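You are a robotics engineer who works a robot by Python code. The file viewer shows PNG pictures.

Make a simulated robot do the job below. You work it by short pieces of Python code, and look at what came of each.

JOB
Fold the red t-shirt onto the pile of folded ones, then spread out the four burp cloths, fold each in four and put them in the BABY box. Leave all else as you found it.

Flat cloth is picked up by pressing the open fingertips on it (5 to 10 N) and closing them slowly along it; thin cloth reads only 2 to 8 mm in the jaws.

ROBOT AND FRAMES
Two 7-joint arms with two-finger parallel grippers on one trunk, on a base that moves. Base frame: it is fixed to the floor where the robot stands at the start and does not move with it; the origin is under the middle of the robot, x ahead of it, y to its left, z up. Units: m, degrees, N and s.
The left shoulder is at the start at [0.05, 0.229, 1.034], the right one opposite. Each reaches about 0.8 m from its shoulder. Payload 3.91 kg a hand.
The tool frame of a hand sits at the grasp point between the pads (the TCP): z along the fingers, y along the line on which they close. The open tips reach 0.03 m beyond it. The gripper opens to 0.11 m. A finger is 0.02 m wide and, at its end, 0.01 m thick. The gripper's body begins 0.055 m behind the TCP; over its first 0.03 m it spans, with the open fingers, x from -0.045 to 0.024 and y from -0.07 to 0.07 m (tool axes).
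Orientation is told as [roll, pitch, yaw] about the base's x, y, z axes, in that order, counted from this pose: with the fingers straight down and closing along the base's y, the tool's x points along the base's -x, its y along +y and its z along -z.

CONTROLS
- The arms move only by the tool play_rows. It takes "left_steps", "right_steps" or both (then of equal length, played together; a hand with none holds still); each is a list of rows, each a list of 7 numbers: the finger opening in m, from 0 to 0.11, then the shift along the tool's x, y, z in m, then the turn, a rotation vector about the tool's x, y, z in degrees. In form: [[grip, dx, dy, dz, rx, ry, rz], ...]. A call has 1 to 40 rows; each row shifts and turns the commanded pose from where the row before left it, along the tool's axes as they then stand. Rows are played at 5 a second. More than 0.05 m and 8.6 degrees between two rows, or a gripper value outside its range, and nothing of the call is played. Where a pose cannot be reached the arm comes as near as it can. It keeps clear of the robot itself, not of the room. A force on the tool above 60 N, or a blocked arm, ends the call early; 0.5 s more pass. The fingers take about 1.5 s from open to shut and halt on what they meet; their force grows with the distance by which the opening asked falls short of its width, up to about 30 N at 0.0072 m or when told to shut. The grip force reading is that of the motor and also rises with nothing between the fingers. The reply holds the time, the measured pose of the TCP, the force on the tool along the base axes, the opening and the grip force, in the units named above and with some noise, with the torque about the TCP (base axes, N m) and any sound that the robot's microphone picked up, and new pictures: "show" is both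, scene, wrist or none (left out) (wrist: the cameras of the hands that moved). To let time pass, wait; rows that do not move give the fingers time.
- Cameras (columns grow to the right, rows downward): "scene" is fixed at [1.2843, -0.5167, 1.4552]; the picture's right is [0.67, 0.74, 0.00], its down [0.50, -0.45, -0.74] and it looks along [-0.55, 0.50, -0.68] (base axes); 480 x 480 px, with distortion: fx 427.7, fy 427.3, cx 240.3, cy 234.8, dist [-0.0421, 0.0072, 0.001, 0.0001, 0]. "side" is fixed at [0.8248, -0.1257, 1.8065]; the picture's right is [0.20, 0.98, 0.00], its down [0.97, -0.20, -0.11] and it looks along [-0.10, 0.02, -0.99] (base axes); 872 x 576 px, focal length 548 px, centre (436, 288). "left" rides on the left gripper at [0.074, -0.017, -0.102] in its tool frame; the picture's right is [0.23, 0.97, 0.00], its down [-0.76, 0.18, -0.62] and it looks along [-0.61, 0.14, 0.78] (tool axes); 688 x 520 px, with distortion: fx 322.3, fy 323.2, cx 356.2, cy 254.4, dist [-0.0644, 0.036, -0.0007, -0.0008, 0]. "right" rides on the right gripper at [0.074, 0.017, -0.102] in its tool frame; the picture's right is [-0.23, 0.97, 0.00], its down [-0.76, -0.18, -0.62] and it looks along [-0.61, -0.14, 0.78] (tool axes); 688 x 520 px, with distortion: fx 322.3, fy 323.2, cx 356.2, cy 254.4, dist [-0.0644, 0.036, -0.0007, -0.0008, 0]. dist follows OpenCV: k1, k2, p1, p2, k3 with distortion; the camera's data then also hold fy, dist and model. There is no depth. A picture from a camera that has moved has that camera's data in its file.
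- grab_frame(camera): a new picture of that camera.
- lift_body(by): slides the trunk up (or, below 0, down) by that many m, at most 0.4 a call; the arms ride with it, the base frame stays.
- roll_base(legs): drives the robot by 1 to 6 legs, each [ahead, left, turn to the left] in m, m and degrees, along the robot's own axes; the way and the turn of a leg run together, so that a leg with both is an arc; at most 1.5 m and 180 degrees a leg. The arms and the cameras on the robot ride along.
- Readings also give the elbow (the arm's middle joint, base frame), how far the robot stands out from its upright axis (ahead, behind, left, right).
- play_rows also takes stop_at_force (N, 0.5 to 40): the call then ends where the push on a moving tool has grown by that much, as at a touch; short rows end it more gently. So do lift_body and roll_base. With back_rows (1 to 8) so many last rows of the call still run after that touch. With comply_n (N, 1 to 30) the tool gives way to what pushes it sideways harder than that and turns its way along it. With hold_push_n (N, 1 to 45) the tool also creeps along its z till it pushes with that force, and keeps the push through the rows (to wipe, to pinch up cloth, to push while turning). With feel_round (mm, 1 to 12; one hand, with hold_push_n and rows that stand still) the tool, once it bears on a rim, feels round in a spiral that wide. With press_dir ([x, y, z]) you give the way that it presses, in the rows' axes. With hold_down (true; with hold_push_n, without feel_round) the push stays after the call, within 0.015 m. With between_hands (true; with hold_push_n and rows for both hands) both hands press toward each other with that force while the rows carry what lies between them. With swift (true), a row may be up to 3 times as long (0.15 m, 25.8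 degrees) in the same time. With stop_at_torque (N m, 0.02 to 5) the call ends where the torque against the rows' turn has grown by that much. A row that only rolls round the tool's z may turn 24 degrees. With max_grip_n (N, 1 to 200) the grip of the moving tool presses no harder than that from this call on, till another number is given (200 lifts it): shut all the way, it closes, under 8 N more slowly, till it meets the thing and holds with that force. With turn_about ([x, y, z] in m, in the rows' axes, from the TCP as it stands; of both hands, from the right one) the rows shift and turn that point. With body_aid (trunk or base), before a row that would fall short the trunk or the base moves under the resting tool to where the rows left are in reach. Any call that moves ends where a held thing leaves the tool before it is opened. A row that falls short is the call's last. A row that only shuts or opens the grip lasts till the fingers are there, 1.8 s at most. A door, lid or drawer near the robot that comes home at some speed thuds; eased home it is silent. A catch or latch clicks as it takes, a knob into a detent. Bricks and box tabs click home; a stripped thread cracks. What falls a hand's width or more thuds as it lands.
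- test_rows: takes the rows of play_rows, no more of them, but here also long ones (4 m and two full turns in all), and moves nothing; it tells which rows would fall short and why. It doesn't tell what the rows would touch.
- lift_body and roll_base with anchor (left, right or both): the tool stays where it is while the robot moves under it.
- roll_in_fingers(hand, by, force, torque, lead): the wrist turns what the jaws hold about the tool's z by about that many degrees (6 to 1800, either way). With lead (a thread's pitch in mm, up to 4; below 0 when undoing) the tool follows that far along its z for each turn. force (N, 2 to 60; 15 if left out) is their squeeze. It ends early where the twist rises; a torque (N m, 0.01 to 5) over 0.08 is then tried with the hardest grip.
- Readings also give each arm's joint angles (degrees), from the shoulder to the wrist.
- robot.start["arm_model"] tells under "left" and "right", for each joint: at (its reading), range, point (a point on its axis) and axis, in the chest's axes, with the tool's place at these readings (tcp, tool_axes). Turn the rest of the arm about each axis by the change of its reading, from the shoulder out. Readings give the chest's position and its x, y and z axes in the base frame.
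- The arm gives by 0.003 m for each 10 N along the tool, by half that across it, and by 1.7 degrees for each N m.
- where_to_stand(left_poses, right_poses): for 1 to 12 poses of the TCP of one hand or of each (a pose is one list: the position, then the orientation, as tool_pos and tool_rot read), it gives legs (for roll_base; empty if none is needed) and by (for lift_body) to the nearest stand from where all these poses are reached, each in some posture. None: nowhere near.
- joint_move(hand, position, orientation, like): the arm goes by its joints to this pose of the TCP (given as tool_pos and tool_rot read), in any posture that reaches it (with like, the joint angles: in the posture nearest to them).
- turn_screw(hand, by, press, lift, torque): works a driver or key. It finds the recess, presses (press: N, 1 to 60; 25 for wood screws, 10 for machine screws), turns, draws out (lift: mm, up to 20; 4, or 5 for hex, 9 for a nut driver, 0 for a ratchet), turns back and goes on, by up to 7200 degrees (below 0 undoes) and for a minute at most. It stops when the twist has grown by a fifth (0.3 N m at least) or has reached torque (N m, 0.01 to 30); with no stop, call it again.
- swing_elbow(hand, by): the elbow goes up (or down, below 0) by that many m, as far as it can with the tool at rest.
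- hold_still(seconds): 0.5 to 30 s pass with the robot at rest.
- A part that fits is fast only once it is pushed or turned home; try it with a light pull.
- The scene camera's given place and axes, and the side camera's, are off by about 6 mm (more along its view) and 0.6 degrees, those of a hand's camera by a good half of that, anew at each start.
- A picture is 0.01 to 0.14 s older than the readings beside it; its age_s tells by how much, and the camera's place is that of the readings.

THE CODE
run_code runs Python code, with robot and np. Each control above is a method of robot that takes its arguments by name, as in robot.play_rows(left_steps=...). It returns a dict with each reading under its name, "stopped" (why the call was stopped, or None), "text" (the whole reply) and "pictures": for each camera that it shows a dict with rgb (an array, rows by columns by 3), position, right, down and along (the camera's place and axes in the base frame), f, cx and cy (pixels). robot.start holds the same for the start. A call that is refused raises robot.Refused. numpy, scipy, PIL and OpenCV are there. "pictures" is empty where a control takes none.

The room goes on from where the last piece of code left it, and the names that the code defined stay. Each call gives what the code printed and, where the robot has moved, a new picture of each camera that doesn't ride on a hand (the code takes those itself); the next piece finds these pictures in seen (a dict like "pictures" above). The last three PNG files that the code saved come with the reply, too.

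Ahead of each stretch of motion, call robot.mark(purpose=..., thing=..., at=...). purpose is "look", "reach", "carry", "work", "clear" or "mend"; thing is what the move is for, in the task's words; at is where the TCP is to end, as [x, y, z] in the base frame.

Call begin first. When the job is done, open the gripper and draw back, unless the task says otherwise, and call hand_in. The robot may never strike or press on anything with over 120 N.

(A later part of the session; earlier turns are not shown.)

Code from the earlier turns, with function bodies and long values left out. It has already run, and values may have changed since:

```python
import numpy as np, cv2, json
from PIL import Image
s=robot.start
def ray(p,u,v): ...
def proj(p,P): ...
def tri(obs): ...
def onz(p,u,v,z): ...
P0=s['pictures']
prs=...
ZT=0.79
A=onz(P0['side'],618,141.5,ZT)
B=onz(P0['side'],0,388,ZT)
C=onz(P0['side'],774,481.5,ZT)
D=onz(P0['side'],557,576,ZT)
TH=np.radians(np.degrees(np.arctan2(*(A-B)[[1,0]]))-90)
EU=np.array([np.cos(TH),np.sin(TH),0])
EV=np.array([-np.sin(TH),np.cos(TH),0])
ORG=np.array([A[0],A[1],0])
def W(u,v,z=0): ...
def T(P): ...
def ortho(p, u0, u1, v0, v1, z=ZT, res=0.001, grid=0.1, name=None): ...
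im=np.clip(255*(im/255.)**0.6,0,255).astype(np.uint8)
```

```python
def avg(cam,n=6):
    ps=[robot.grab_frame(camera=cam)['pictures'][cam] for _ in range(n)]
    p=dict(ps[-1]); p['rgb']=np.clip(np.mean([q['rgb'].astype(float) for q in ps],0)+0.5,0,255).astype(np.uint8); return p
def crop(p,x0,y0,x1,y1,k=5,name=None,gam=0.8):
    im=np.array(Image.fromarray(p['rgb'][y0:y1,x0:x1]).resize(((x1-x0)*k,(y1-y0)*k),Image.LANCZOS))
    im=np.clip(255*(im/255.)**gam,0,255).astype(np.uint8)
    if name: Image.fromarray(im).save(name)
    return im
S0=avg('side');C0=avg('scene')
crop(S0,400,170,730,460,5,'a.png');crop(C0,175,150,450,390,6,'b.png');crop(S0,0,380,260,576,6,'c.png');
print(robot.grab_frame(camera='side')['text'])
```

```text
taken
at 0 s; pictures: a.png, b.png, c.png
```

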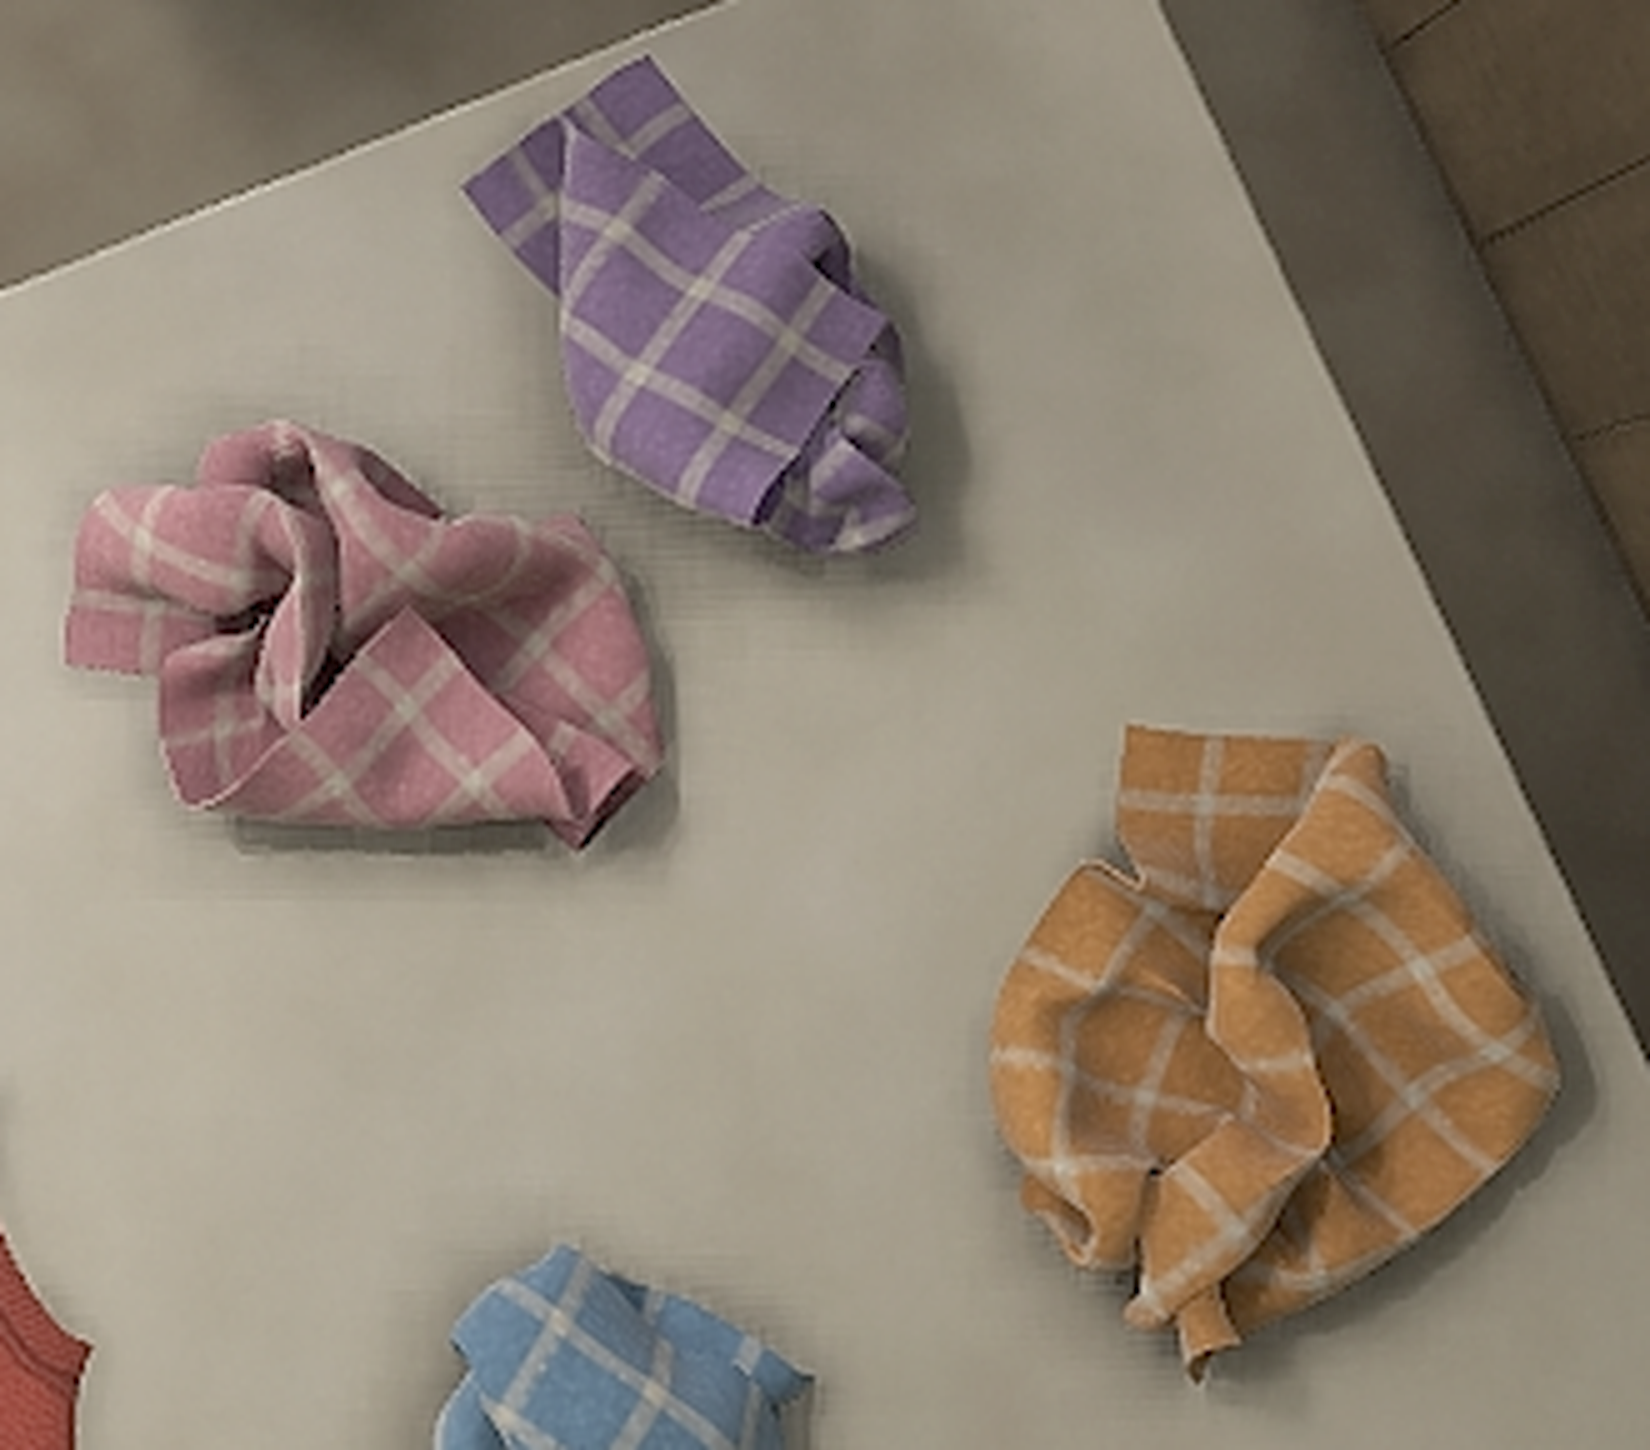

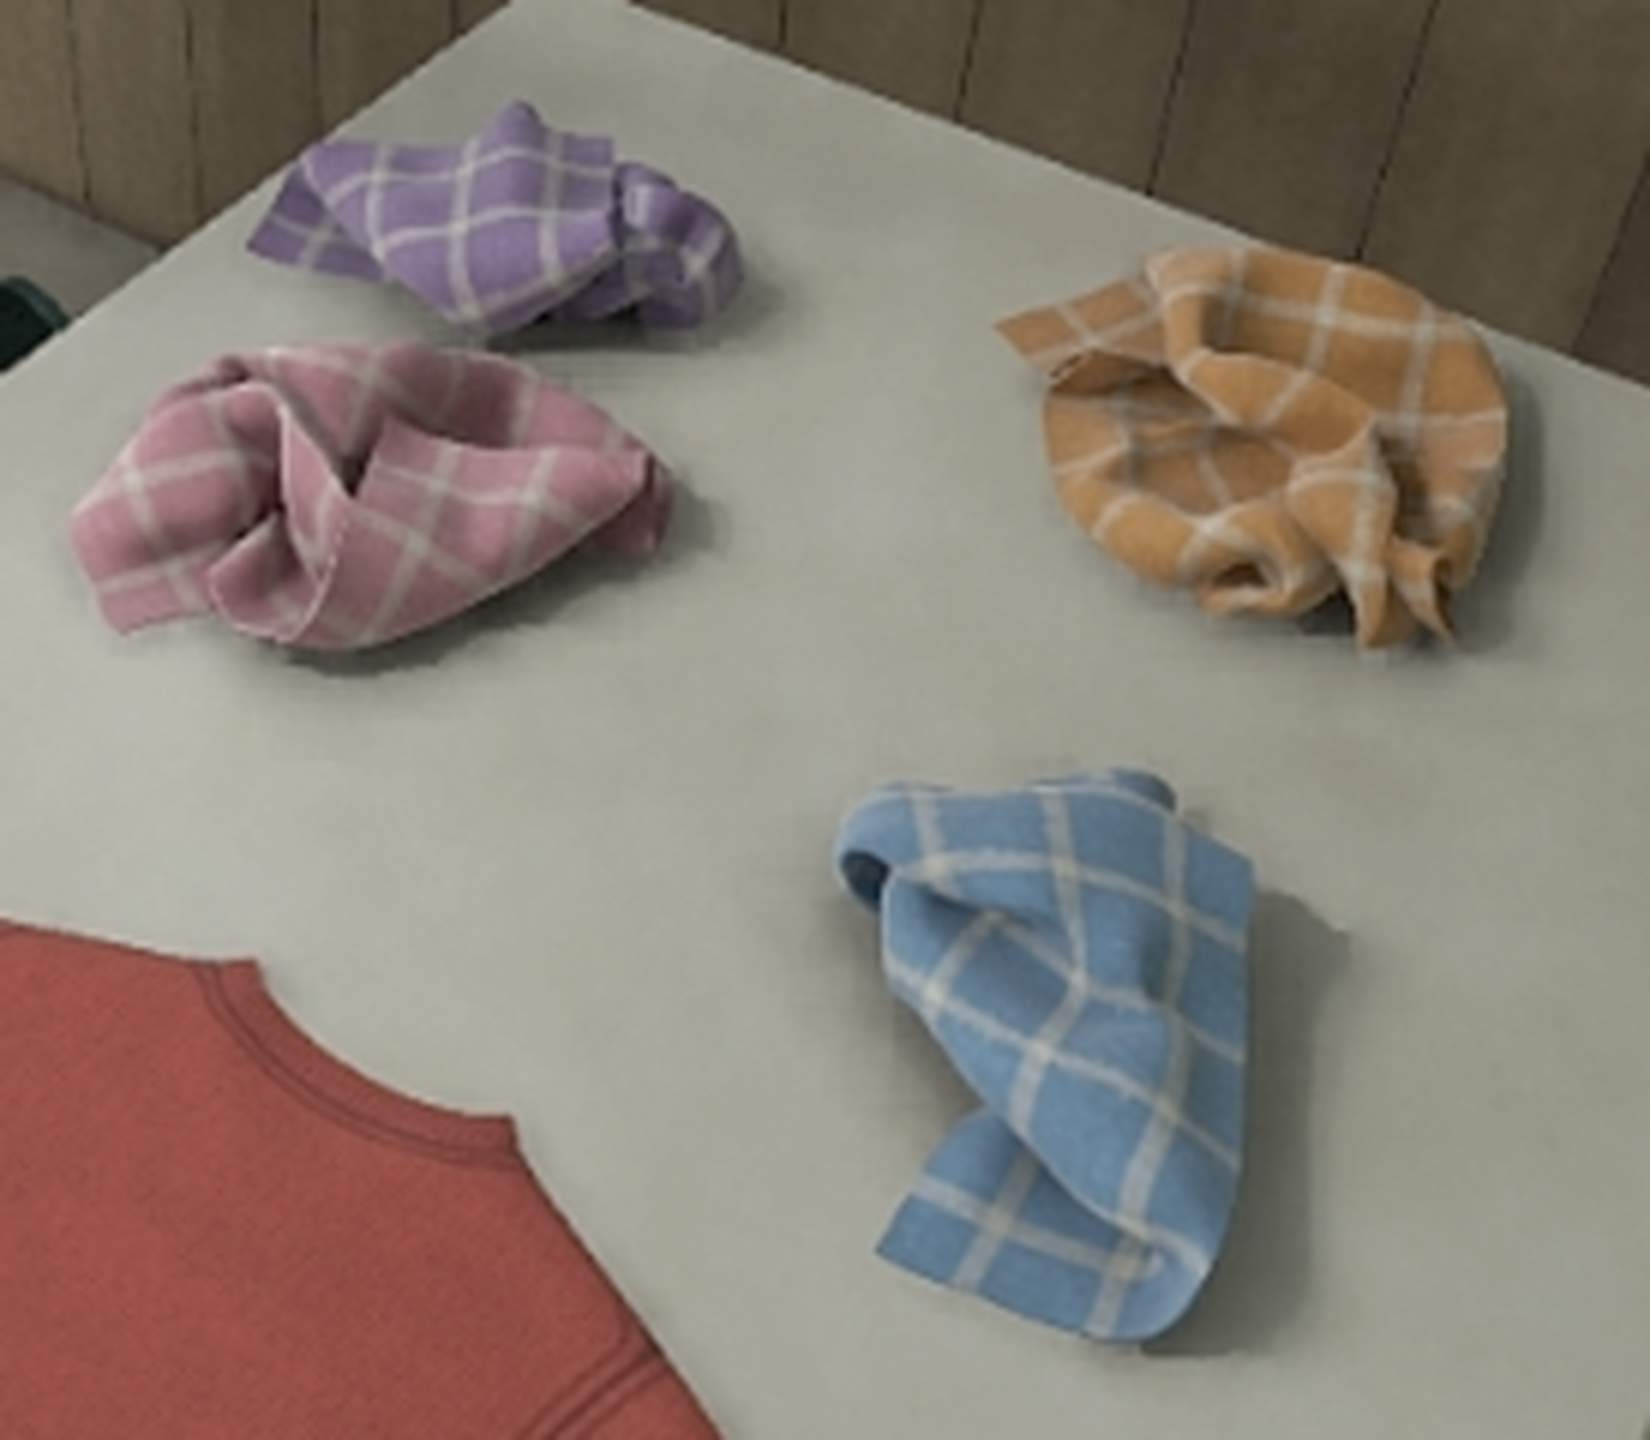

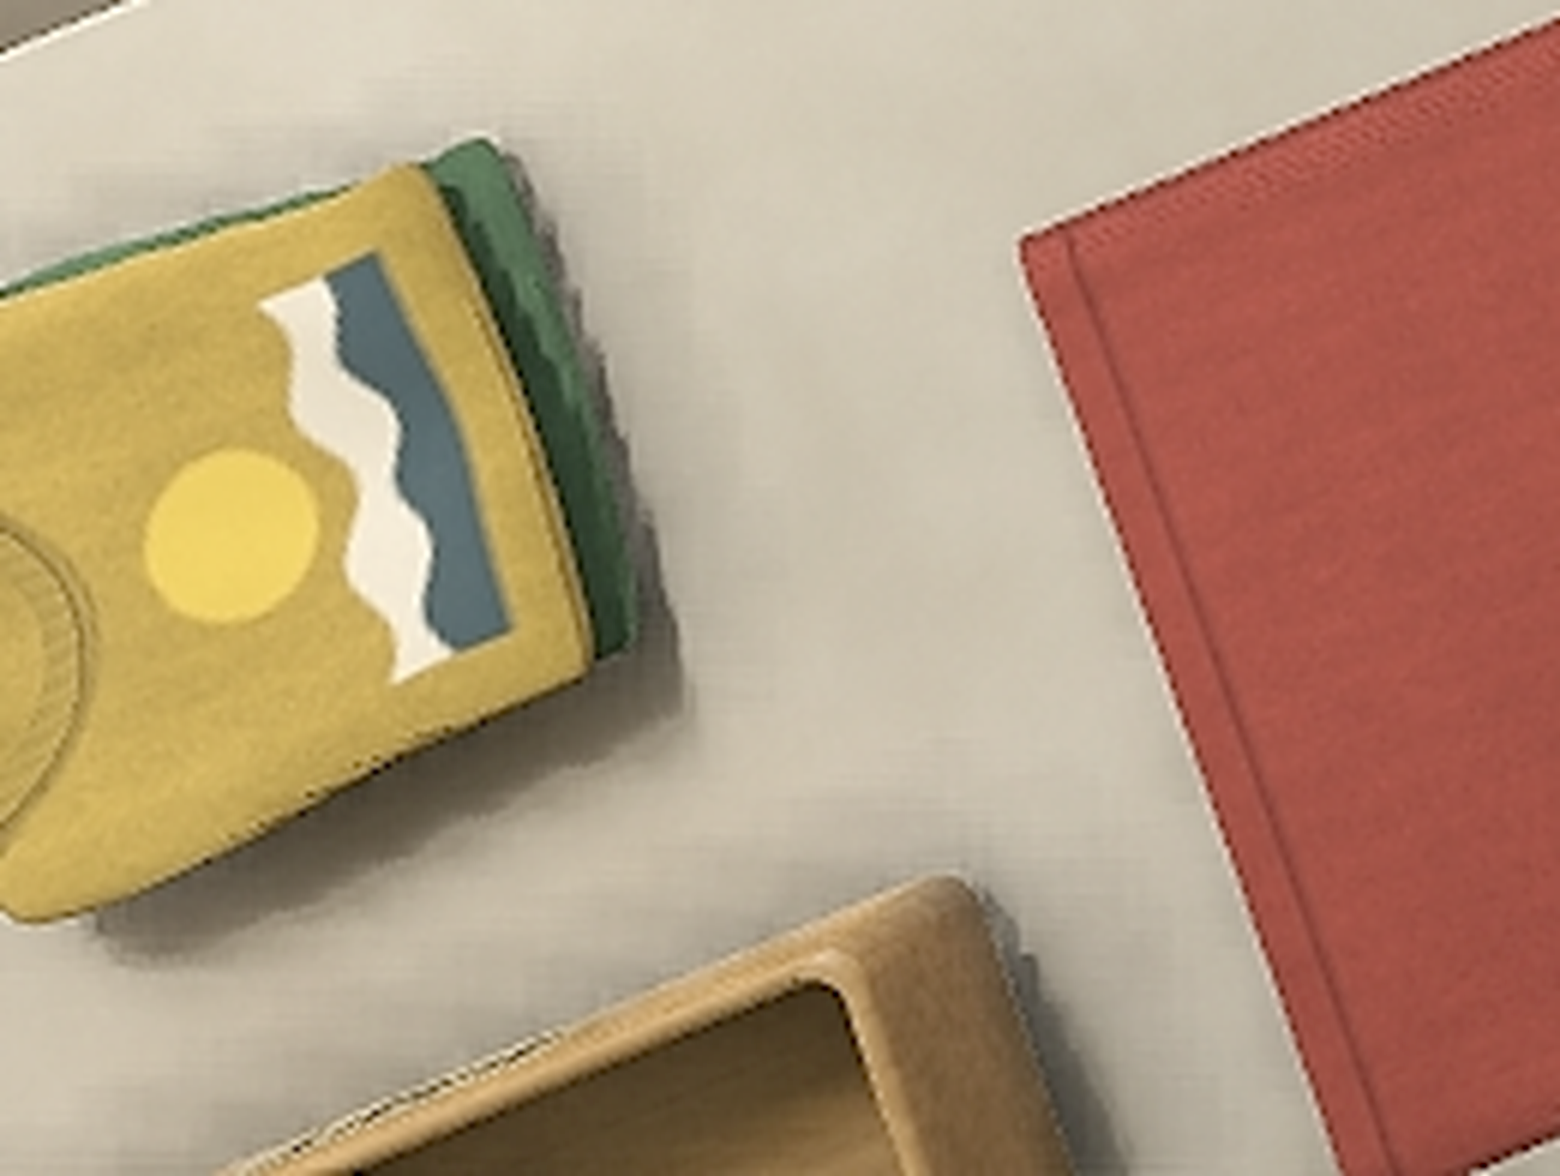

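```python
from scipy.spatial.transform import Rotation as Rot, Slerp
from scipy.interpolate import PchipInterpolator, CubicSpline
from scipy.optimize import least_squares
R0=np.diag([-1.,1,-1]); RZT=Rot.from_euler('z',TH).as_matrix()
def R_of(rpy): return Rot.from_euler('xyz',rpy,degrees=True).as_matrix()@R0
def rpy_of(R): return Rot.from_matrix(R@R0.T).as_euler('xyz',degrees=True)
def Rt(yaw,tu=0,tv=0):
    # table-frame orientation; fingers lean toward +u by tu, toward +v by tv (deg)
    return RZT@Rot.from_rotvec(np.radians([tv,-tu,0])).as_matrix()@Rot.from_euler('z',yaw,degrees=True).as_matrix()@R0
def K(u,v,z,yaw,tu=0,tv=0,g=None): return dict(tip=W(u,v,z),R=Rt(yaw,tu,tv),g=g)
def tcp(k): return k['tip']-0.03*k['R'][:,2]
last=dict(robot.start); cmd={}; HN=('left','right')
def meas(h):
    R=R_of(last[h+'_tool_rot']); return dict(tip=np.array(last[h+'_tool_pos'])+0.03*R[:,2],R=R,g=cmd[h]['g'] if h in cmd else 0.11)
for h in HN: cmd[h]=meas(h)
def yawof(R): x=RZT.T@R[:,0]; return np.degrees(np.arctan2(-x[1],-x[0]))
def status(hs=HN):
    for h in hs:
        m=meas(h); print(h,'tip',T(m['tip']),'yaw %.0f'%yawof(m['R']),'dir',np.round(RZT.T@m['R'][:,2],2),'err mm',np.round((m['tip']-cmd[h]['tip'])*1000,1),'F',last[h+'_ft_force'],'gap',last[h+'_finger_gap'],'gf',last[h+'_grasp_force'],'q',last[h+'_joint angles'],'elb',np.round(T(last[h+'_elbow']),2))
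    print('t',last['clock'],'stopped',last['stopped'],'chest',T(last['chest position']))
def upd(r):
    last.update({k:v for k,v in r.items() if k!='pictures'})
    if r.get('stopped'): print('STOP',r['stopped'])
    for ln in r['text'].split('\n'):
        if any(w in ln.lower() for w in ['sound','short','thud','heard','note','bump']): print('>>',ln)
def resync(h):
    m=meas(h); F=np.array(last[h+'_ft_force']); z=m['R'][:,2]; Fz=(F@z)*z
    if np.linalg.norm(F)>2.5: m['tip']=m['tip']-0.0003*Fz-0.00015*(F-Fz)
    if Rot.from_matrix(m['R'].T@cmd[h]['R']).magnitude()<np.radians(1.0): m['R']=cmd[h]['R']
    cmd[h]=m
def plan(keys,v=0.035,w=7.5,ease=True,nmin=1):
    # keys: {hand:[K,...]} equal lengths; returns {hand:[poses]}
    n=len(next(iter(keys.values()))); ks={h:[cmd[h]]+[dict(k) for k in kk] for h,kk in keys.items()}
    for h in ks:
        for i in range(1,n+1):
            if ks[h][i]['g'] is None: ks[h][i]['g']=ks[h][i-1]['g']
    d=[max(max(np.linalg.norm(ks[h][i+1]['tip']-ks[h][i]['tip'])/v,np.degrees(Rot.from_matrix(ks[h][i]['R'].T@ks[h][i+1]['R']).magnitude())/w,0.05) for h in ks) for i in range(n)]
    t=np.r_[0,np.cumsum(d)]; F={}
    for h in ks:
        F[h]=(PchipInterpolator(t,np.array([T(k['tip']) for k in ks[h]])),Slerp(t,Rot.from_matrix(np.array([k['R'] for k in ks[h]]))),[k['g'] for k in ks[h]])
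    def ev(h,tt):
        tt=np.clip(tt,0,t[-1]); q=F[h][0](tt); Rm=F[h][1](tt).as_matrix()
        tip=ORG+q[:,:1]*EU+q[:,1:2]*EV+q[:,2:]*np.array([0,0,1.])
        return tip,Rm,np.interp(tt,t,F[h][2])
    td=np.linspace(0,t[-1],600); c=np.zeros(599)
    for h in ks:
        tip,Rm,_=ev(h,td); pc=tip-0.03*Rm[:,:,2]
        c=np.maximum(c,np.maximum(np.linalg.norm(np.diff(pc,axis=0),axis=1)/v,np.degrees((Rot.from_matrix(Rm[:-1]).inv()*Rot.from_matrix(Rm[1:])).magnitude())/w))
    S=np.r_[0,np.cumsum(c+1e-9)]
    N=max(nmin,int(np.ceil(S[-1]+(1.2 if ease and S[-1]>1.5 else 0))))
    wt=np.ones(N)
    if ease and N>=3: wt[0]=0.5; wt[-1]=0.35
    sp=np.cumsum(wt)/wt.sum()*S[-1]; tt=np.interp(sp,S,td); out={}
    for h in ks:
        tip,Rm,g=ev(h,tt); out[h]=[dict(tip=tip[i],R=Rm[i],g=float(g[i])) for i in range(N)]
    return out
def rows_of(a,ps):
    rows=[]
    for p in ps:
        d=a['R'].T@(tcp(p)-tcp(a)); rv=np.degrees(Rot.from_matrix(a['R'].T@p['R']).as_rotvec())
        rows.append([round(float(np.clip(p['g'],0,0.11)),4)]+[round(float(x),5) for x in d]+[round(float(x),3) for x in rv]); a=p
    return rows
def test(pl,show=True):
    r=robot.test_rows(**{h+'_steps':rows_of(cmd[h],p[:40]) for h,p in pl.items()})
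    if show: print('TEST',r['text'])
    return r
def play(pl,sync=False,**kw):
    N=len(next(iter(pl.values())))
    for i in range(0,N,40):
        r=robot.play_rows(**{h+'_steps':rows_of(cmd[h],p[i:i+40]) for h,p in pl.items()},**kw); upd(r)
        for h,p in pl.items():
            cmd[h]=dict(p[min(i+40,N)-1])
            if sync or r['stopped'] or np.linalg.norm(meas(h)['tip']-cmd[h]['tip'])>0.004: resync(h)
        if r['stopped']: break
    return r
def mark(purpose,thing,k): robot.mark(purpose=purpose,thing=thing,at=[round(float(x),4) for x in tcp(k)])
AM=robot.start['arm_model']
def fk(h,q):
    m=AM[h]; R=np.eye(3); p=np.zeros(3); pts=[]
    for i in range(7):
        pt=np.array(m['point'][i]); pts.append(R@pt+p)
        Ri=Rot.from_rotvec(np.array(m['axis'][i])*np.radians(q[i]-m['at'][i])).as_matrix()
        p=R@(pt-Ri@pt)+p; R=R@Ri
    return R@np.array(m['tcp'])+p, R@np.array(m['tool_axes']).T, pts
def ik(h,k,stand,q0=None):
    # stand=(u,v,z chest, heading rel table)
    Rc=Rot.from_euler('z',TH+np.radians(stand[3] if len(stand)>3 else 0)).as_matrix(); pc=W(*stand[:3])
    P=Rc.T@(tcp(k)-pc); Rr=Rc.T@k['R']; rg=np.array(AM[h]['range']); q0=np.clip(np.array(last[h+'_joint angles'] if q0 is None else q0,float),rg[:,0]+2.1,rg[:,1]-2.1)
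    def f(q):
        p,R,_=fk(h,q); return np.r_[(p-P)*1000,np.degrees(Rot.from_matrix(R.T@Rr).as_rotvec())*3,(q-q0)*0.01]
    s=least_squares(f,q0,bounds=(rg[:,0]+2,rg[:,1]-2),max_nfev=60); e=f(s.x)
    return s.x,np.linalg.norm(e[:3]),np.linalg.norm(e[3:6])/3,T(Rc@fk(h,s.x)[2][3]+pc)
for st in [(-0.17,-0.78,1.13),(-0.15,-0.78,1.13)]:
  print(st)
  for h,k in [('left',K(0.12,-0.68,ZT,-90)),('right',K(0.19,-0.95,ZT,-90)),('left',K(0.36,-0.68,ZT+.02,-90,-30)),('right',K(0.3,-0.95,ZT+.02,-90,-30)),('left',K(0.52,-0.69,ZT,-90)),('left',K(0.52,-0.69,ZT,-90,15)),('right',K(0.455,-0.95,ZT,-90)),('right',K(0.455,-0.95,ZT,90))]:
    q,ep,er,el=ik(h,k,st); print(h,np.round(T(k['tip']),2),np.round(q),round(ep,1),round(er,1),np.round(el,2))
```

```text
(-0.17, -0.78, 1.13)
left [ 0.12 -0.68  0.79] [  95.   30. -122.  129.   74.  -65.   12.] 0.0 0.0 [ 0.16 -0.41  1.14]
right [ 0.19 -0.95  0.79] [  79.   48. -102.  121. -107.   77.  -15.] 0.0 0.0 [ 0.1  -1.23  1.08]
left [ 0.36 -0.68  0.81] [  79.   -8. -109.    8.  114. -105.  -74.] 3.0 1.1 [ 0.18 -0.62  1.07]
right [ 0.3  -0.95  0.81] [  85.   22. -108.   60.  -66.   95.  -55.] 0.0 0.0 [ 0.17 -1.11  1.1 ]
left [ 0.52 -0.69  0.79] [ 79.  -8. -89.   8.  85. -70. -74.] 25.9 9.0 [ 0.18 -0.62  1.07]
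left [ 0.52 -0.69  0.79] [  79.   -9. -105.    8.   97.  -63.  -71.] 0.8 0.3 [ 0.18 -0.62  1.07]
right [ 0.46 -0.95  0.79] [  83.   12. -104.   38.  -82.   75.  -65.] 0.0 0.0 [ 0.18 -1.06  1.09]
right [ 0.46 -0.95  0.79] [ 104.   17. -145.   85. -112.   32. -170.] 34.7 32.6 [ 0.17 -1.09  1.19]
(-0.15, -0.78, 1.13)
left [ 0.12 -0.68  0.79] [  94.   29. -122.  133.   71.  -66.   17.] 0.0 0.0 [ 0.18 -0.41  1.14]
right [ 0.19 -0.95  0.79] [  78.   49. -102.  125. -109.   78.  -12.] 0.0 0.0 [ 0.11 -1.23  1.08]
left [ 0.36 -0.68  0.81] [  81.    2. -105.   31.  113. -101.  -62.] 0.0 0.0 [ 0.21 -0.56  1.08]
right [ 0.3  -0.95  0.81] [  86.   25. -109.   68.  -65.   92.  -51.] 0.0 0.0 [ 0.19 -1.12  1.1 ]
left [ 0.52 -0.69  0.79] [ 79.  -9. -95.   8.  91. -73. -73.] 16.6 5.8 [ 0.2  -0.62  1.07]
left [ 0.52 -0.69  0.79] [  84.    2. -114.   35.   98.  -59.  -55.] 0.0 0.0 [ 0.21 -0.56  1.09]
right [ 0.46 -0.95  0.79] [  84.   18. -105.   49.  -83.   73.  -58.] 0.0 0.0 [ 0.2  -1.08  1.09]
right [ 0.46 -0.95  0.79] [ 105.   18. -145.   88. -111.   33. -170.] 32.6 30.7 [ 0.19 -1.09  1.19]
at 0 s; pictures: none, as the robot has not moved
```

```python
def leg_to(u,v,hd=0):
    x,y,h=last['robot x, y, heading']; h=np.radians(h); d=W(u,v)[:2]-np.array([x,y])
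    d=np.array([[np.cos(h),np.sin(h)],[-np.sin(h),np.cos(h)]])@d; th=TH+np.radians(hd)-h
    if abs(th)>1e-4:
        V=np.array([[np.sin(th),-(1-np.cos(th))],[1-np.cos(th),np.sin(th)]])/th; d=np.linalg.solve(V,d)
    return [round(float(d[0]),4),round(float(d[1]),4),round(float(np.degrees(th)),2)]
mark('reach','red t-shirt',K(0.12,-0.68,ZT,-90))
r=robot.lift_body(by=0.10); upd(r)
lg=leg_to(-0.155,-0.80); print(lg)
r=robot.roll_base(legs=[lg]); upd(r); print(r['text'])
for h in HN: cmd[h]=meas(h)
status(); print(T([*last['robot x, y, heading'][:2],0]))
HP={h:robot.grab_frame(camera=h)['pictures'][h] for h in HN}
for h in HN: Image.fromarray(HP[h]['rgb']).save(h+'.png')
```

```text
[0.4597, -0.5664, 10.9]
clock: 7.2
left_tool_pos: [0.9235, -0.2275, 1.133]
left_tool_rot: [0.0, 0.4, 11.3]
left_ft_force: [0.6, -0.1, -0.3]
left_wrist_torque: [0.01, 0.08, 0.0]
left_finger_gap: 0.1098
left_grasp_force: 0.1
left_joint angles: [125.8, 41.9, -105.5, 92.5, 116.8, -98.3, 49.3]
left_elbow: [0.6799, -0.059, 1.272]
right_tool_pos: [0.9294, -0.5617, 1.0811]
right_tool_rot: [0.2, 0.4, 10.6]
right_ft_force: [0.1, 0.0, 0.0]
right_wrist_torque: [0.0, 0.01, 0.0]
right_finger_gap: 0.1098
right_grasp_force: 0.0
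right_joint angles: [111.5, 36.4, -90.3, 107.5, -69.2, 96.5, -107.4]
right_elbow: [0.8769, -0.855, 1.2299]
trunk travel left (down, up): [-0.354, 0.149]
robot x, y, heading: [0.5162, -0.5248, 11.1]
stands out: [0.5, 0.3, 0.49, 0.45]
chest position: [0.5139, -0.5212, 1.1344]
chest axes: [[0.9819, 0.1895, -0.0004], [-0.1895, 0.9819, 0.0005], [0.0005, -0.0004, 1.0]]
left tip [ 0.3076 -0.5891  1.103 ] yaw 1 dir [-0.01 -0.   -1.  ] err mm [0. 0. 0.] F [0.6, -0.1, -0.3] gap 0.1098 gf 0.1 q [125.8, 41.9, -105.5, 92.5, 116.8, -98.3, 49.3] elb [ 0.1  -0.38  1.27]
right tip [ 0.2508 -0.9183  1.0511] yaw -0 dir [-0.01  0.   -1.  ] err mm [0. 0. 0.] F [0.1, 0.0, 0.0] gap 0.1098 gf 0.0 q [111.5, 36.4, -90.3, 107.5, -69.2, 96.5, -107.4] elb [ 0.14 -1.2   1.23]
t 7.2 stopped None chest [-0.1495 -0.8008  1.1344]
[-0.1479 -0.8048  0.    ]
at 7 s; pictures: scene, side, left.png, right.png
```

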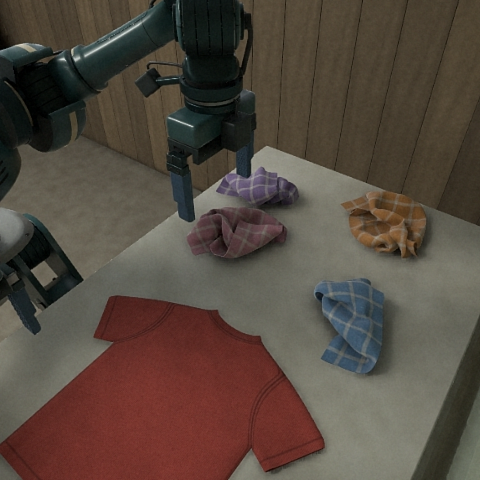

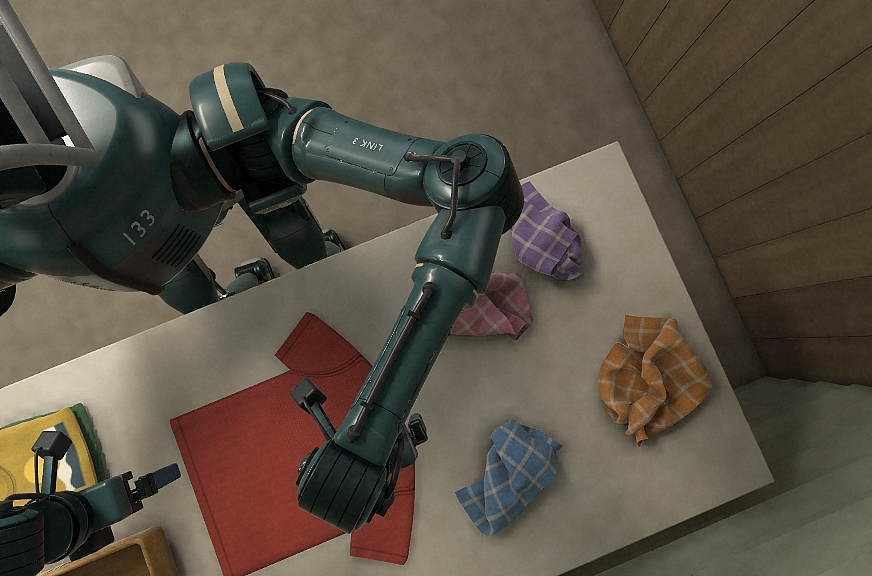

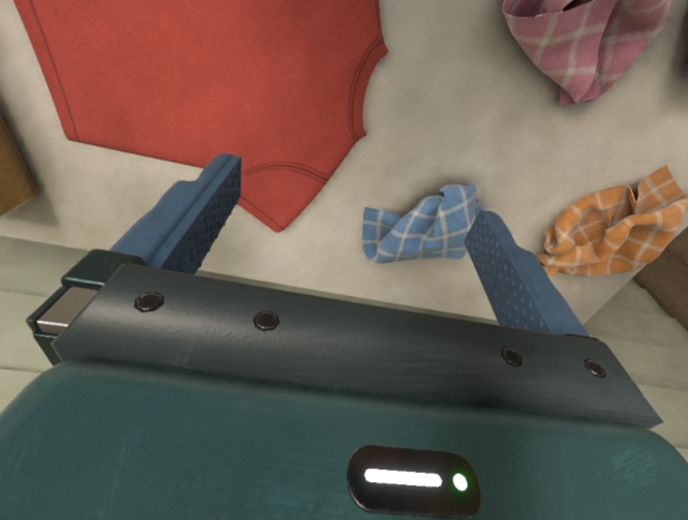

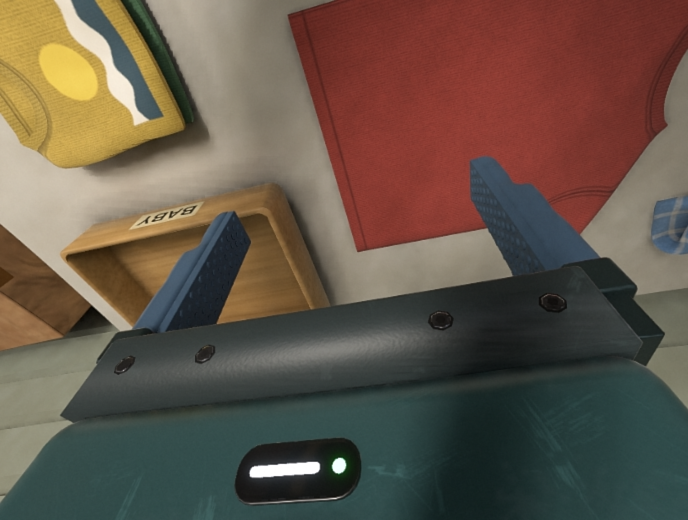

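```python
HP1={h:avg(h,3) for h in HN}
ortho(HP1['right'],-0.0,0.75,-1.55,-0.45,name='a.png',grid=0.05,res=0.0008);
ortho(HP1['left'],0.1,0.75,-1.1,0.05,name='b.png',grid=0.05,res=0.0008);
for nm,obs in dict(hemN=[(S0,170.5,420),(HP1['right'],288,14),(C0,0,445)],hemF=[(HP1['left'],68,140),(HP1['right'],357.5,251.5)],colF=[(S0,418,439),(HP1['left'],367,135),(HP1['right'],667,125),(C0,260,335.5)],colN=[(S0,397,386.5),(HP1['left'],388,53),(C0,217.5,310)],slF=[(S0,404,564.5),(HP1['left'],279,232),(C0,325,447)],blue=[(S0,455.5,492),(HP1['left'],364,207),(HP1['right'],657,201),(C0,321,358)],boxrim=[(S0,137,541),(HP1['right'],264,208)],sun=[(S0,38.5,469.5),(HP1['right'],67,71)],ycorner=[(S0,98,491),(HP1['right'],185,128)]).items():
    X,e=tri(obs); print(nm,T(X),np.round(e,4),[np.round(T(onz(p,u,v,ZT))[:2],3) for p,u,v in obs])
```

```text
hemN [ 0.1701 -0.962   0.8011] [0.0024 0.0049 0.0042] [array([ 0.172, -0.968]), array([ 0.166, -0.967]), array([ 0.164, -0.958])]
hemF [ 0.4744 -0.9684  0.7855] [0.0005 0.0005] [array([ 0.471, -0.964]), array([ 0.472, -0.968])]
colF [ 0.369  -0.5619  0.795 ] [0.0033 0.003  0.002  0.0019] [array([ 0.373, -0.564]), array([ 0.369, -0.559]), array([ 0.371, -0.56 ]), array([ 0.365, -0.558])]
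colN [ 0.2693 -0.5623  0.7961] [0.0022 0.0027 0.0009] [array([ 0.271, -0.564]), array([ 0.268, -0.559]), array([ 0.266, -0.56 ])]
slF [ 0.5593 -0.6636  0.7934] [0.0052 0.0043 0.0014] [array([ 0.565, -0.668]), array([ 0.558, -0.661]), array([ 0.558, -0.662])]
blue [ 0.4802 -0.5355  0.7926] [0.0033 0.0025 0.0018 0.0023] [array([ 0.484, -0.536]), array([ 0.479, -0.535]), array([ 0.482, -0.535]), array([ 0.478, -0.532])]
boxrim [ 0.341  -1.0548  0.8471] [0.0027 0.0027] [array([ 0.349, -1.093]), array([ 0.367, -1.078])]
sun [ 0.1613 -1.2199  0.7879] [0.0035 0.0035] [array([ 0.165, -1.217]), array([ 0.158, -1.219])]
ycorner [ 0.2405 -1.1229  0.7991] [0.0008 0.0008] [array([ 0.241, -1.13 ]), array([ 0.242, -1.127])]
at 7 s; pictures: a.png, b.png
```

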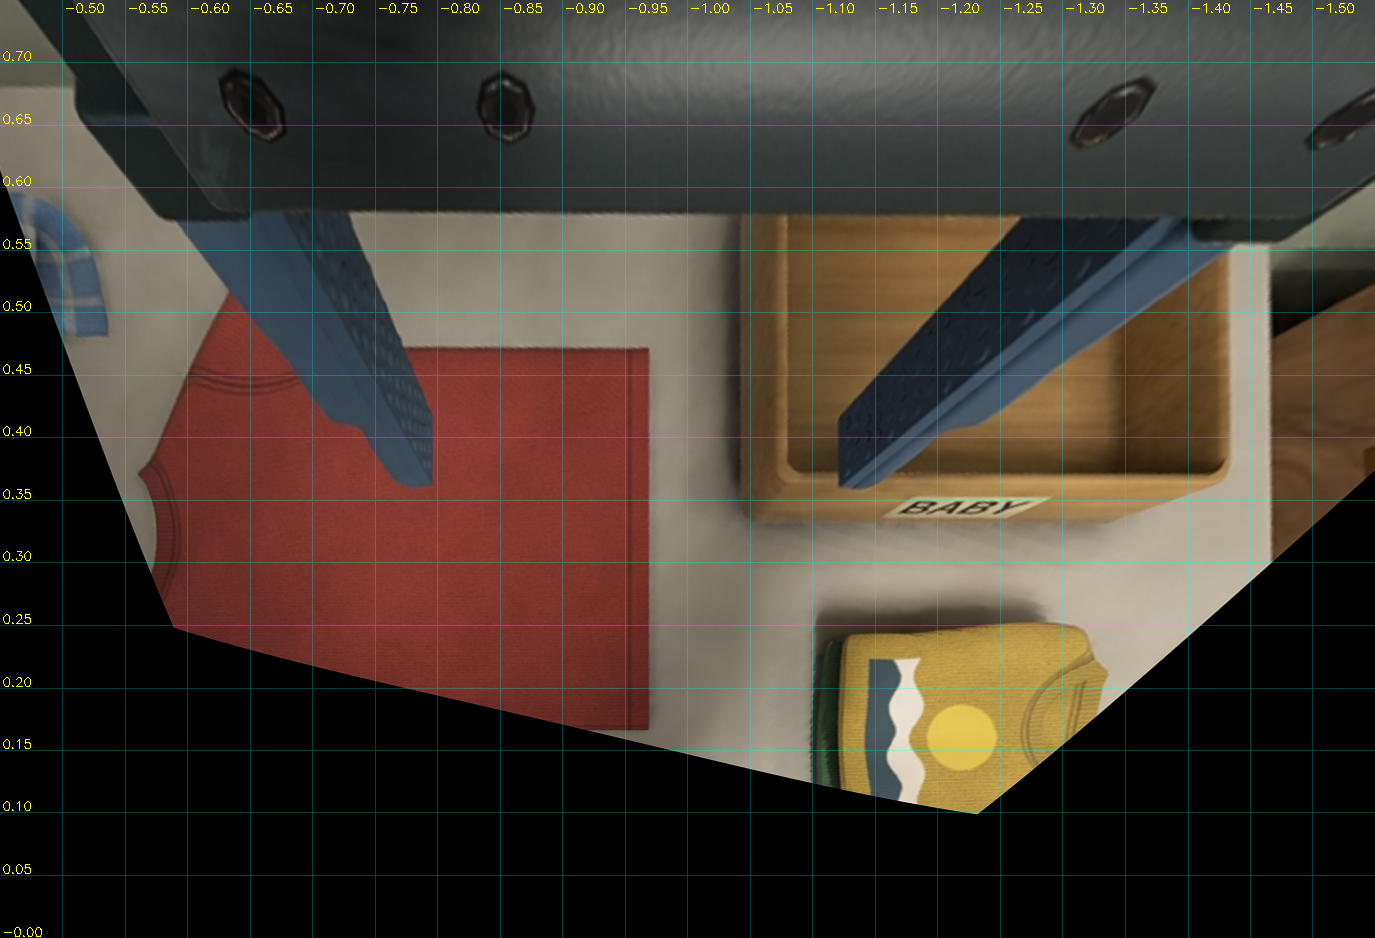

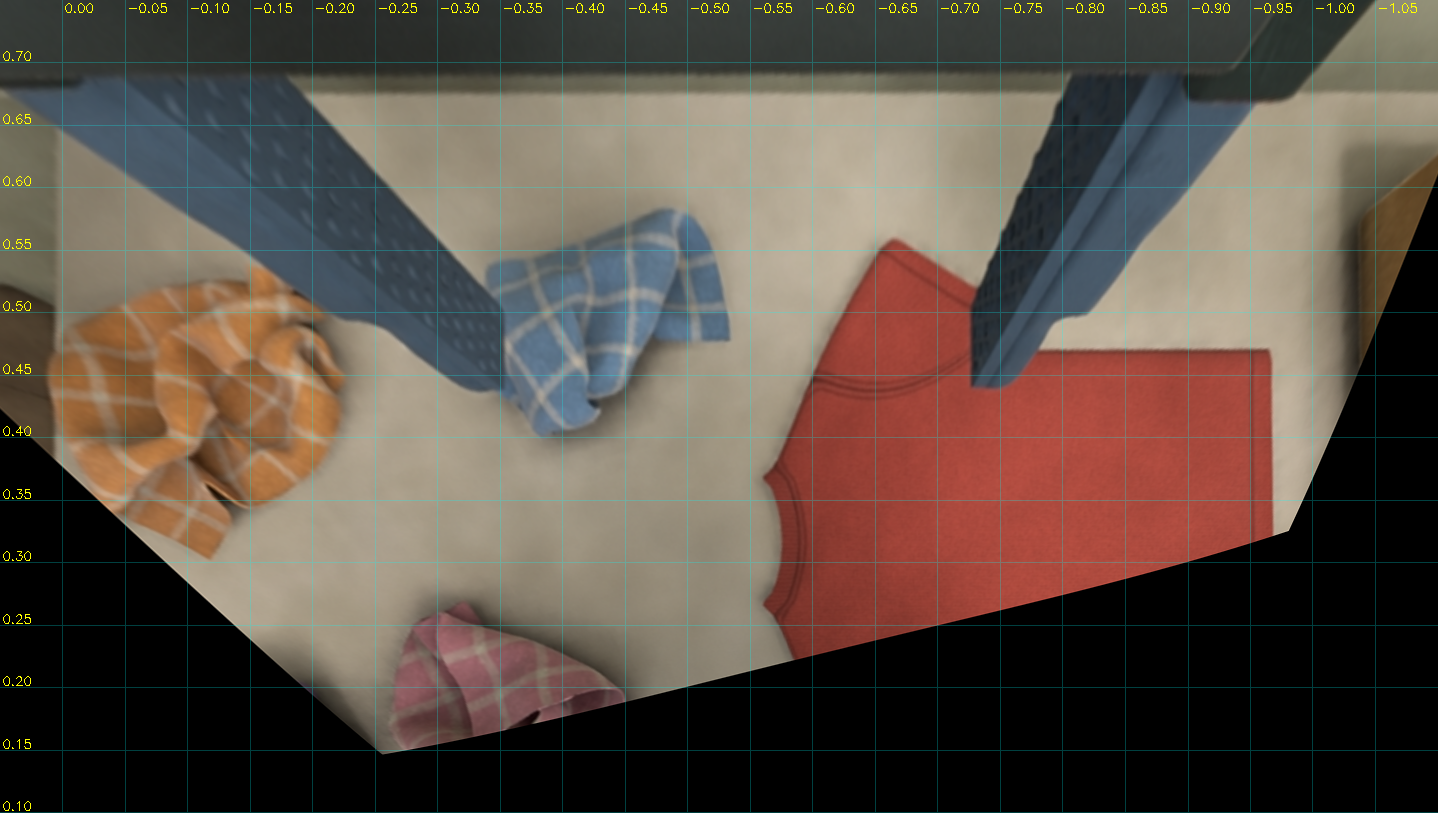

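```python
def go(keys,v=0.04,w=8,check=True,**kw):
    pl=plan(keys,v,w)
    if check:
        r=test(pl,False); t=r['text']
        if 'short' in t and not t.lower().startswith('all') and 'no row' not in t.lower() and 'none' not in t.lower(): print('TEST',t); raise RuntimeError('unreachable')
    return play(pl,**kw)
def hpics(hs=HN,n=1):
    out={h:avg(h,n) for h in hs}
    Image.fromarray(np.hstack([out[h]['rgb'] for h in hs])).save('hands.png'); return out
kl=K(0.1155,-0.673,ZT+0.018,-90,g=0.035); kr=K(0.191,-0.952,ZT+0.018,-90,g=0.03)
pl=plan({'left':[K(0.13,-0.665,ZT+0.08,-88,g=0.035),kl],'right':[K(0.195,-0.95,ZT+0.08,-88,g=0.03),kr]},0.045,8)
print(len(pl['left'])); r=test(pl); print({k:v for k,v in r.items() if k!='text'})
```

```text
14
TEST every row is in reach
{'stopped': None, 'every row is in reach': '', 'pictures': {}}
at 7 s; pictures: scene, side
```

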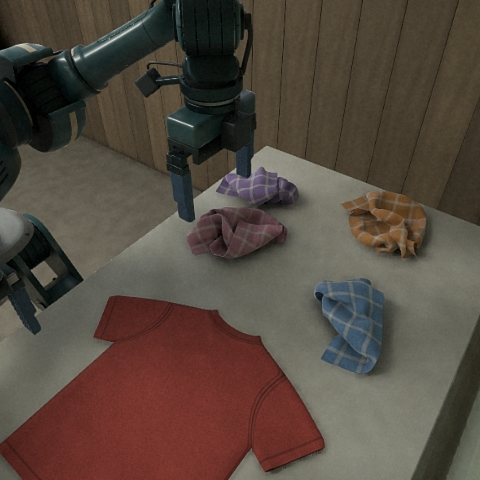

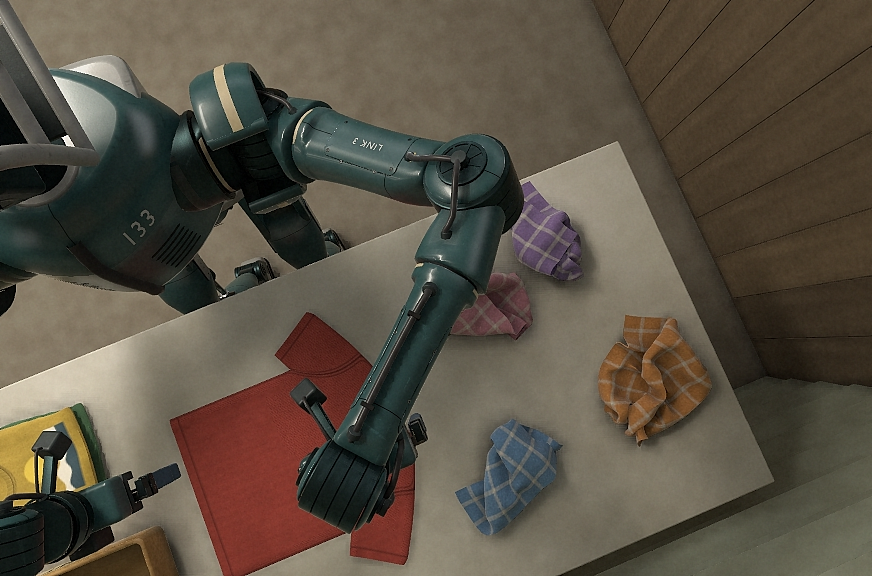

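```python
def go(keys,v=0.04,w=8,check=True,**kw):
    pl=plan(keys,v,w)
    if check:
        t=test(pl,False)['text']
        if 'every row is in reach' not in t: print('TEST',t); raise RuntimeError('unreachable')
    return play(pl,**kw)
def tipmarks(p,h,z=None):
    # hand picture with the spots on the table below each finger's end
    im=p['rgb'].copy(); m=meas(h); g=last[h+'_finger_gap']; R=m['R']; z=ZT if z is None else z
    for sg in (-1,1):
        c=[m['tip']+R[:,0]*a+R[:,1]*sg*b for a,b in [(-.01,g/2),(.01,g/2),(.01,g/2+.01),(-.01,g/2+.01)]]
        cv2.polylines(im,[np.round(proj(p,np.array(c))).astype(np.int32)],True,(255,255,0),1)
        c=[q+R[:,2]*(z-q[2])/R[2,2] for q in c]
        cv2.polylines(im,[np.round(proj(p,np.array(c))).astype(np.int32)],True,(0,255,0),1)
    return im
def hpics(hs=HN,n=1,marks=False,z=None):
    out={h:avg(h,n) for h in hs}
    Image.fromarray(np.hstack([(tipmarks(out[h],h,z) if marks else out[h]['rgb'])[:400] for h in hs])).save('hands.png'); return out
mark('reach','red t-shirt',kl)
play(pl); status(); H=hpics(marks=True)
```

```text
left tip [ 0.1152 -0.6734  0.8077] yaw -90 dir [ 0.  0. -1.] err mm [-0.3 -0.5 -0.3] F [0.3, -0.2, 0.0] gap 0.035 gf 0.2 q [92.6, 37.2, -119.2, 136.9, 70.4, -70.2, 12.6] elb [ 0.16 -0.4   1.14]
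right tip [ 0.19   -0.9522  0.8073] yaw -90 dir [-0. -0. -1.] err mm [-0.9 -0.4 -0.7] F [-0.1, -0.1, 0.2] gap 0.0296 gf 0.1 q [92.8, 42.9, -116.0, 124.7, -102.6, 69.3, -6.0] elb [ 0.14 -1.23  1.14]
t 10.3 stopped None chest [-0.15   -0.8003  1.1348]
at 10 s; pictures: scene, side, hands.png
```

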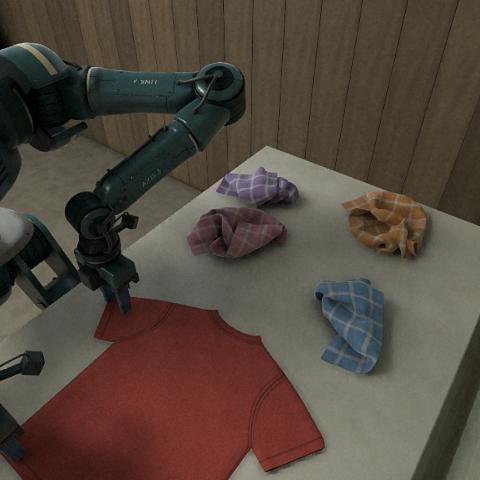

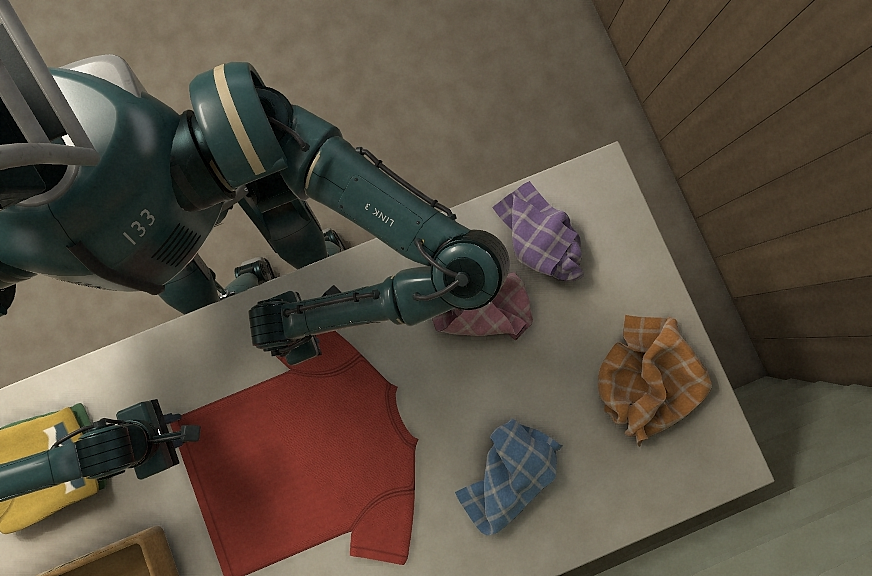

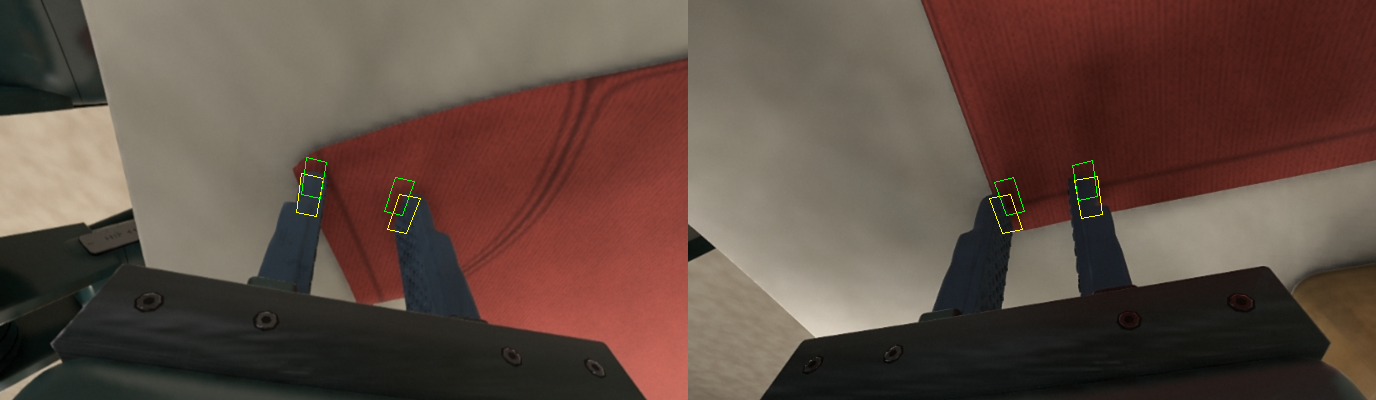

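```python
def pinch(shifts,F=7,nwait=8,pre=0.006,step=0.005,hold=3):
    # shifts: {hand: fraction along tool y: +1 keeps the +y finger still, -1 the -y finger, 0 symmetric}
    n=max(int(np.ceil(cmd[h]['g']/step-1e-6)) for h in shifts); kw={}
    for h,sg in shifts.items():
        g0=cmd[h]['g']; rows=[[g0,0,0,pre,0,0,0]]+[[g0,0,0,0,0,0,0]]*(nwait-1)
        gs=np.linspace(g0,0,n+1); 
        for i in range(n):
            dy=sg*(max(gs[i],0.005)-max(gs[i+1],0.005))/2
            rows.append([round(float(gs[i+1]),4),0,round(float(dy),5),0,0,0,0])
        rows+=[[0,0,0,0,0,0,0]]*hold; kw[h+'_steps']=rows
    r=robot.play_rows(hold_push_n=F,**kw); upd(r)
    for h in shifts: cmd[h]['g']=0.0; resync(h)
    return r
print(RZT.T@cmd['left']['R'][:,1])
mark('work','red t-shirt',K(0.13,-0.673,ZT,-90))
r=pinch({'left':1,'right':1}); print(r['text']); status(); H=hpics()
```

```text
[1. 0. 0.]
clock: 18.9
left_tool_pos: [0.7643, -0.3432, 0.83]
left_tool_rot: [0.0, -0.2, -79.5]
left_ft_force: [0.0, 0.6, 7.5]
left_mean force: [-0.44, 0.31, 7.18]
left_wrist_torque: [0.04, 0.08, 0.0]
left_finger_gap: 0.0046
left_grasp_force: 5.4
left_joint angles: [91.8, 37.7, -119.2, 133.6, 70.9, -68.8, 8.7]
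left_elbow: [0.7372, -0.0651, 1.1329]
right_tool_pos: [0.8871, -0.6036, 0.8303]
right_tool_rot: [0.4, -0.1, -79.3]
right_ft_force: [-1.6, -0.4, 7.1]
right_mean force: [-1.64, -0.5, 6.94]
right_wrist_torque: [-0.04, 0.0, 0.0]
right_finger_gap: 0.0042
right_grasp_force: 24.4
right_joint angles: [91.8, 42.1, -115.8, 121.9, -102.8, 68.6, -7.8]
right_elbow: [0.88, -0.8811, 1.134]
left joints allow a turn about the tool's z of: [190.0, -170.0]
right joints allow a turn about the tool's z of: [180.0, -160.0]
trunk travel left (down, up): [-0.354, 0.149]
robot x, y, heading: [0.516, -0.5246, 11.1]
stands out: [0.41, 0.3, 0.47, 0.49]
chest position: [0.5129, -0.5207, 1.135]
chest axes: [[0.9819, 0.1895, 0.0009], [-0.1895, 0.9819, -0.0001], [-0.0009, -0.0001, 1.0]]
left tip [ 0.1298 -0.673   0.8   ] yaw -90 dir [-0. -0. -1.] err mm [-0.   0.1  2.3] F [0.0, 0.6, 7.5] gap 0.0046 gf 5.4 q [91.8, 37.7, -119.2, 133.6, 70.9, -68.8, 8.7] elb [ 0.16 -0.39  1.13]
right tip [ 0.2018 -0.9517  0.8003] yaw -90 dir [ 0.01 -0.   -1.  ] err mm [-0.2 -0.1  2.1] F [-1.6, -0.4, 7.1] gap 0.0042 gf 24.4 q [91.8, 42.1, -115.8, 121.9, -102.8, 68.6, -7.8] elb [ 0.14 -1.22  1.13]
t 18.9 stopped None chest [-0.1504 -0.8001  1.135 ]
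at 19 s; pictures: scene, side, hands.png
```

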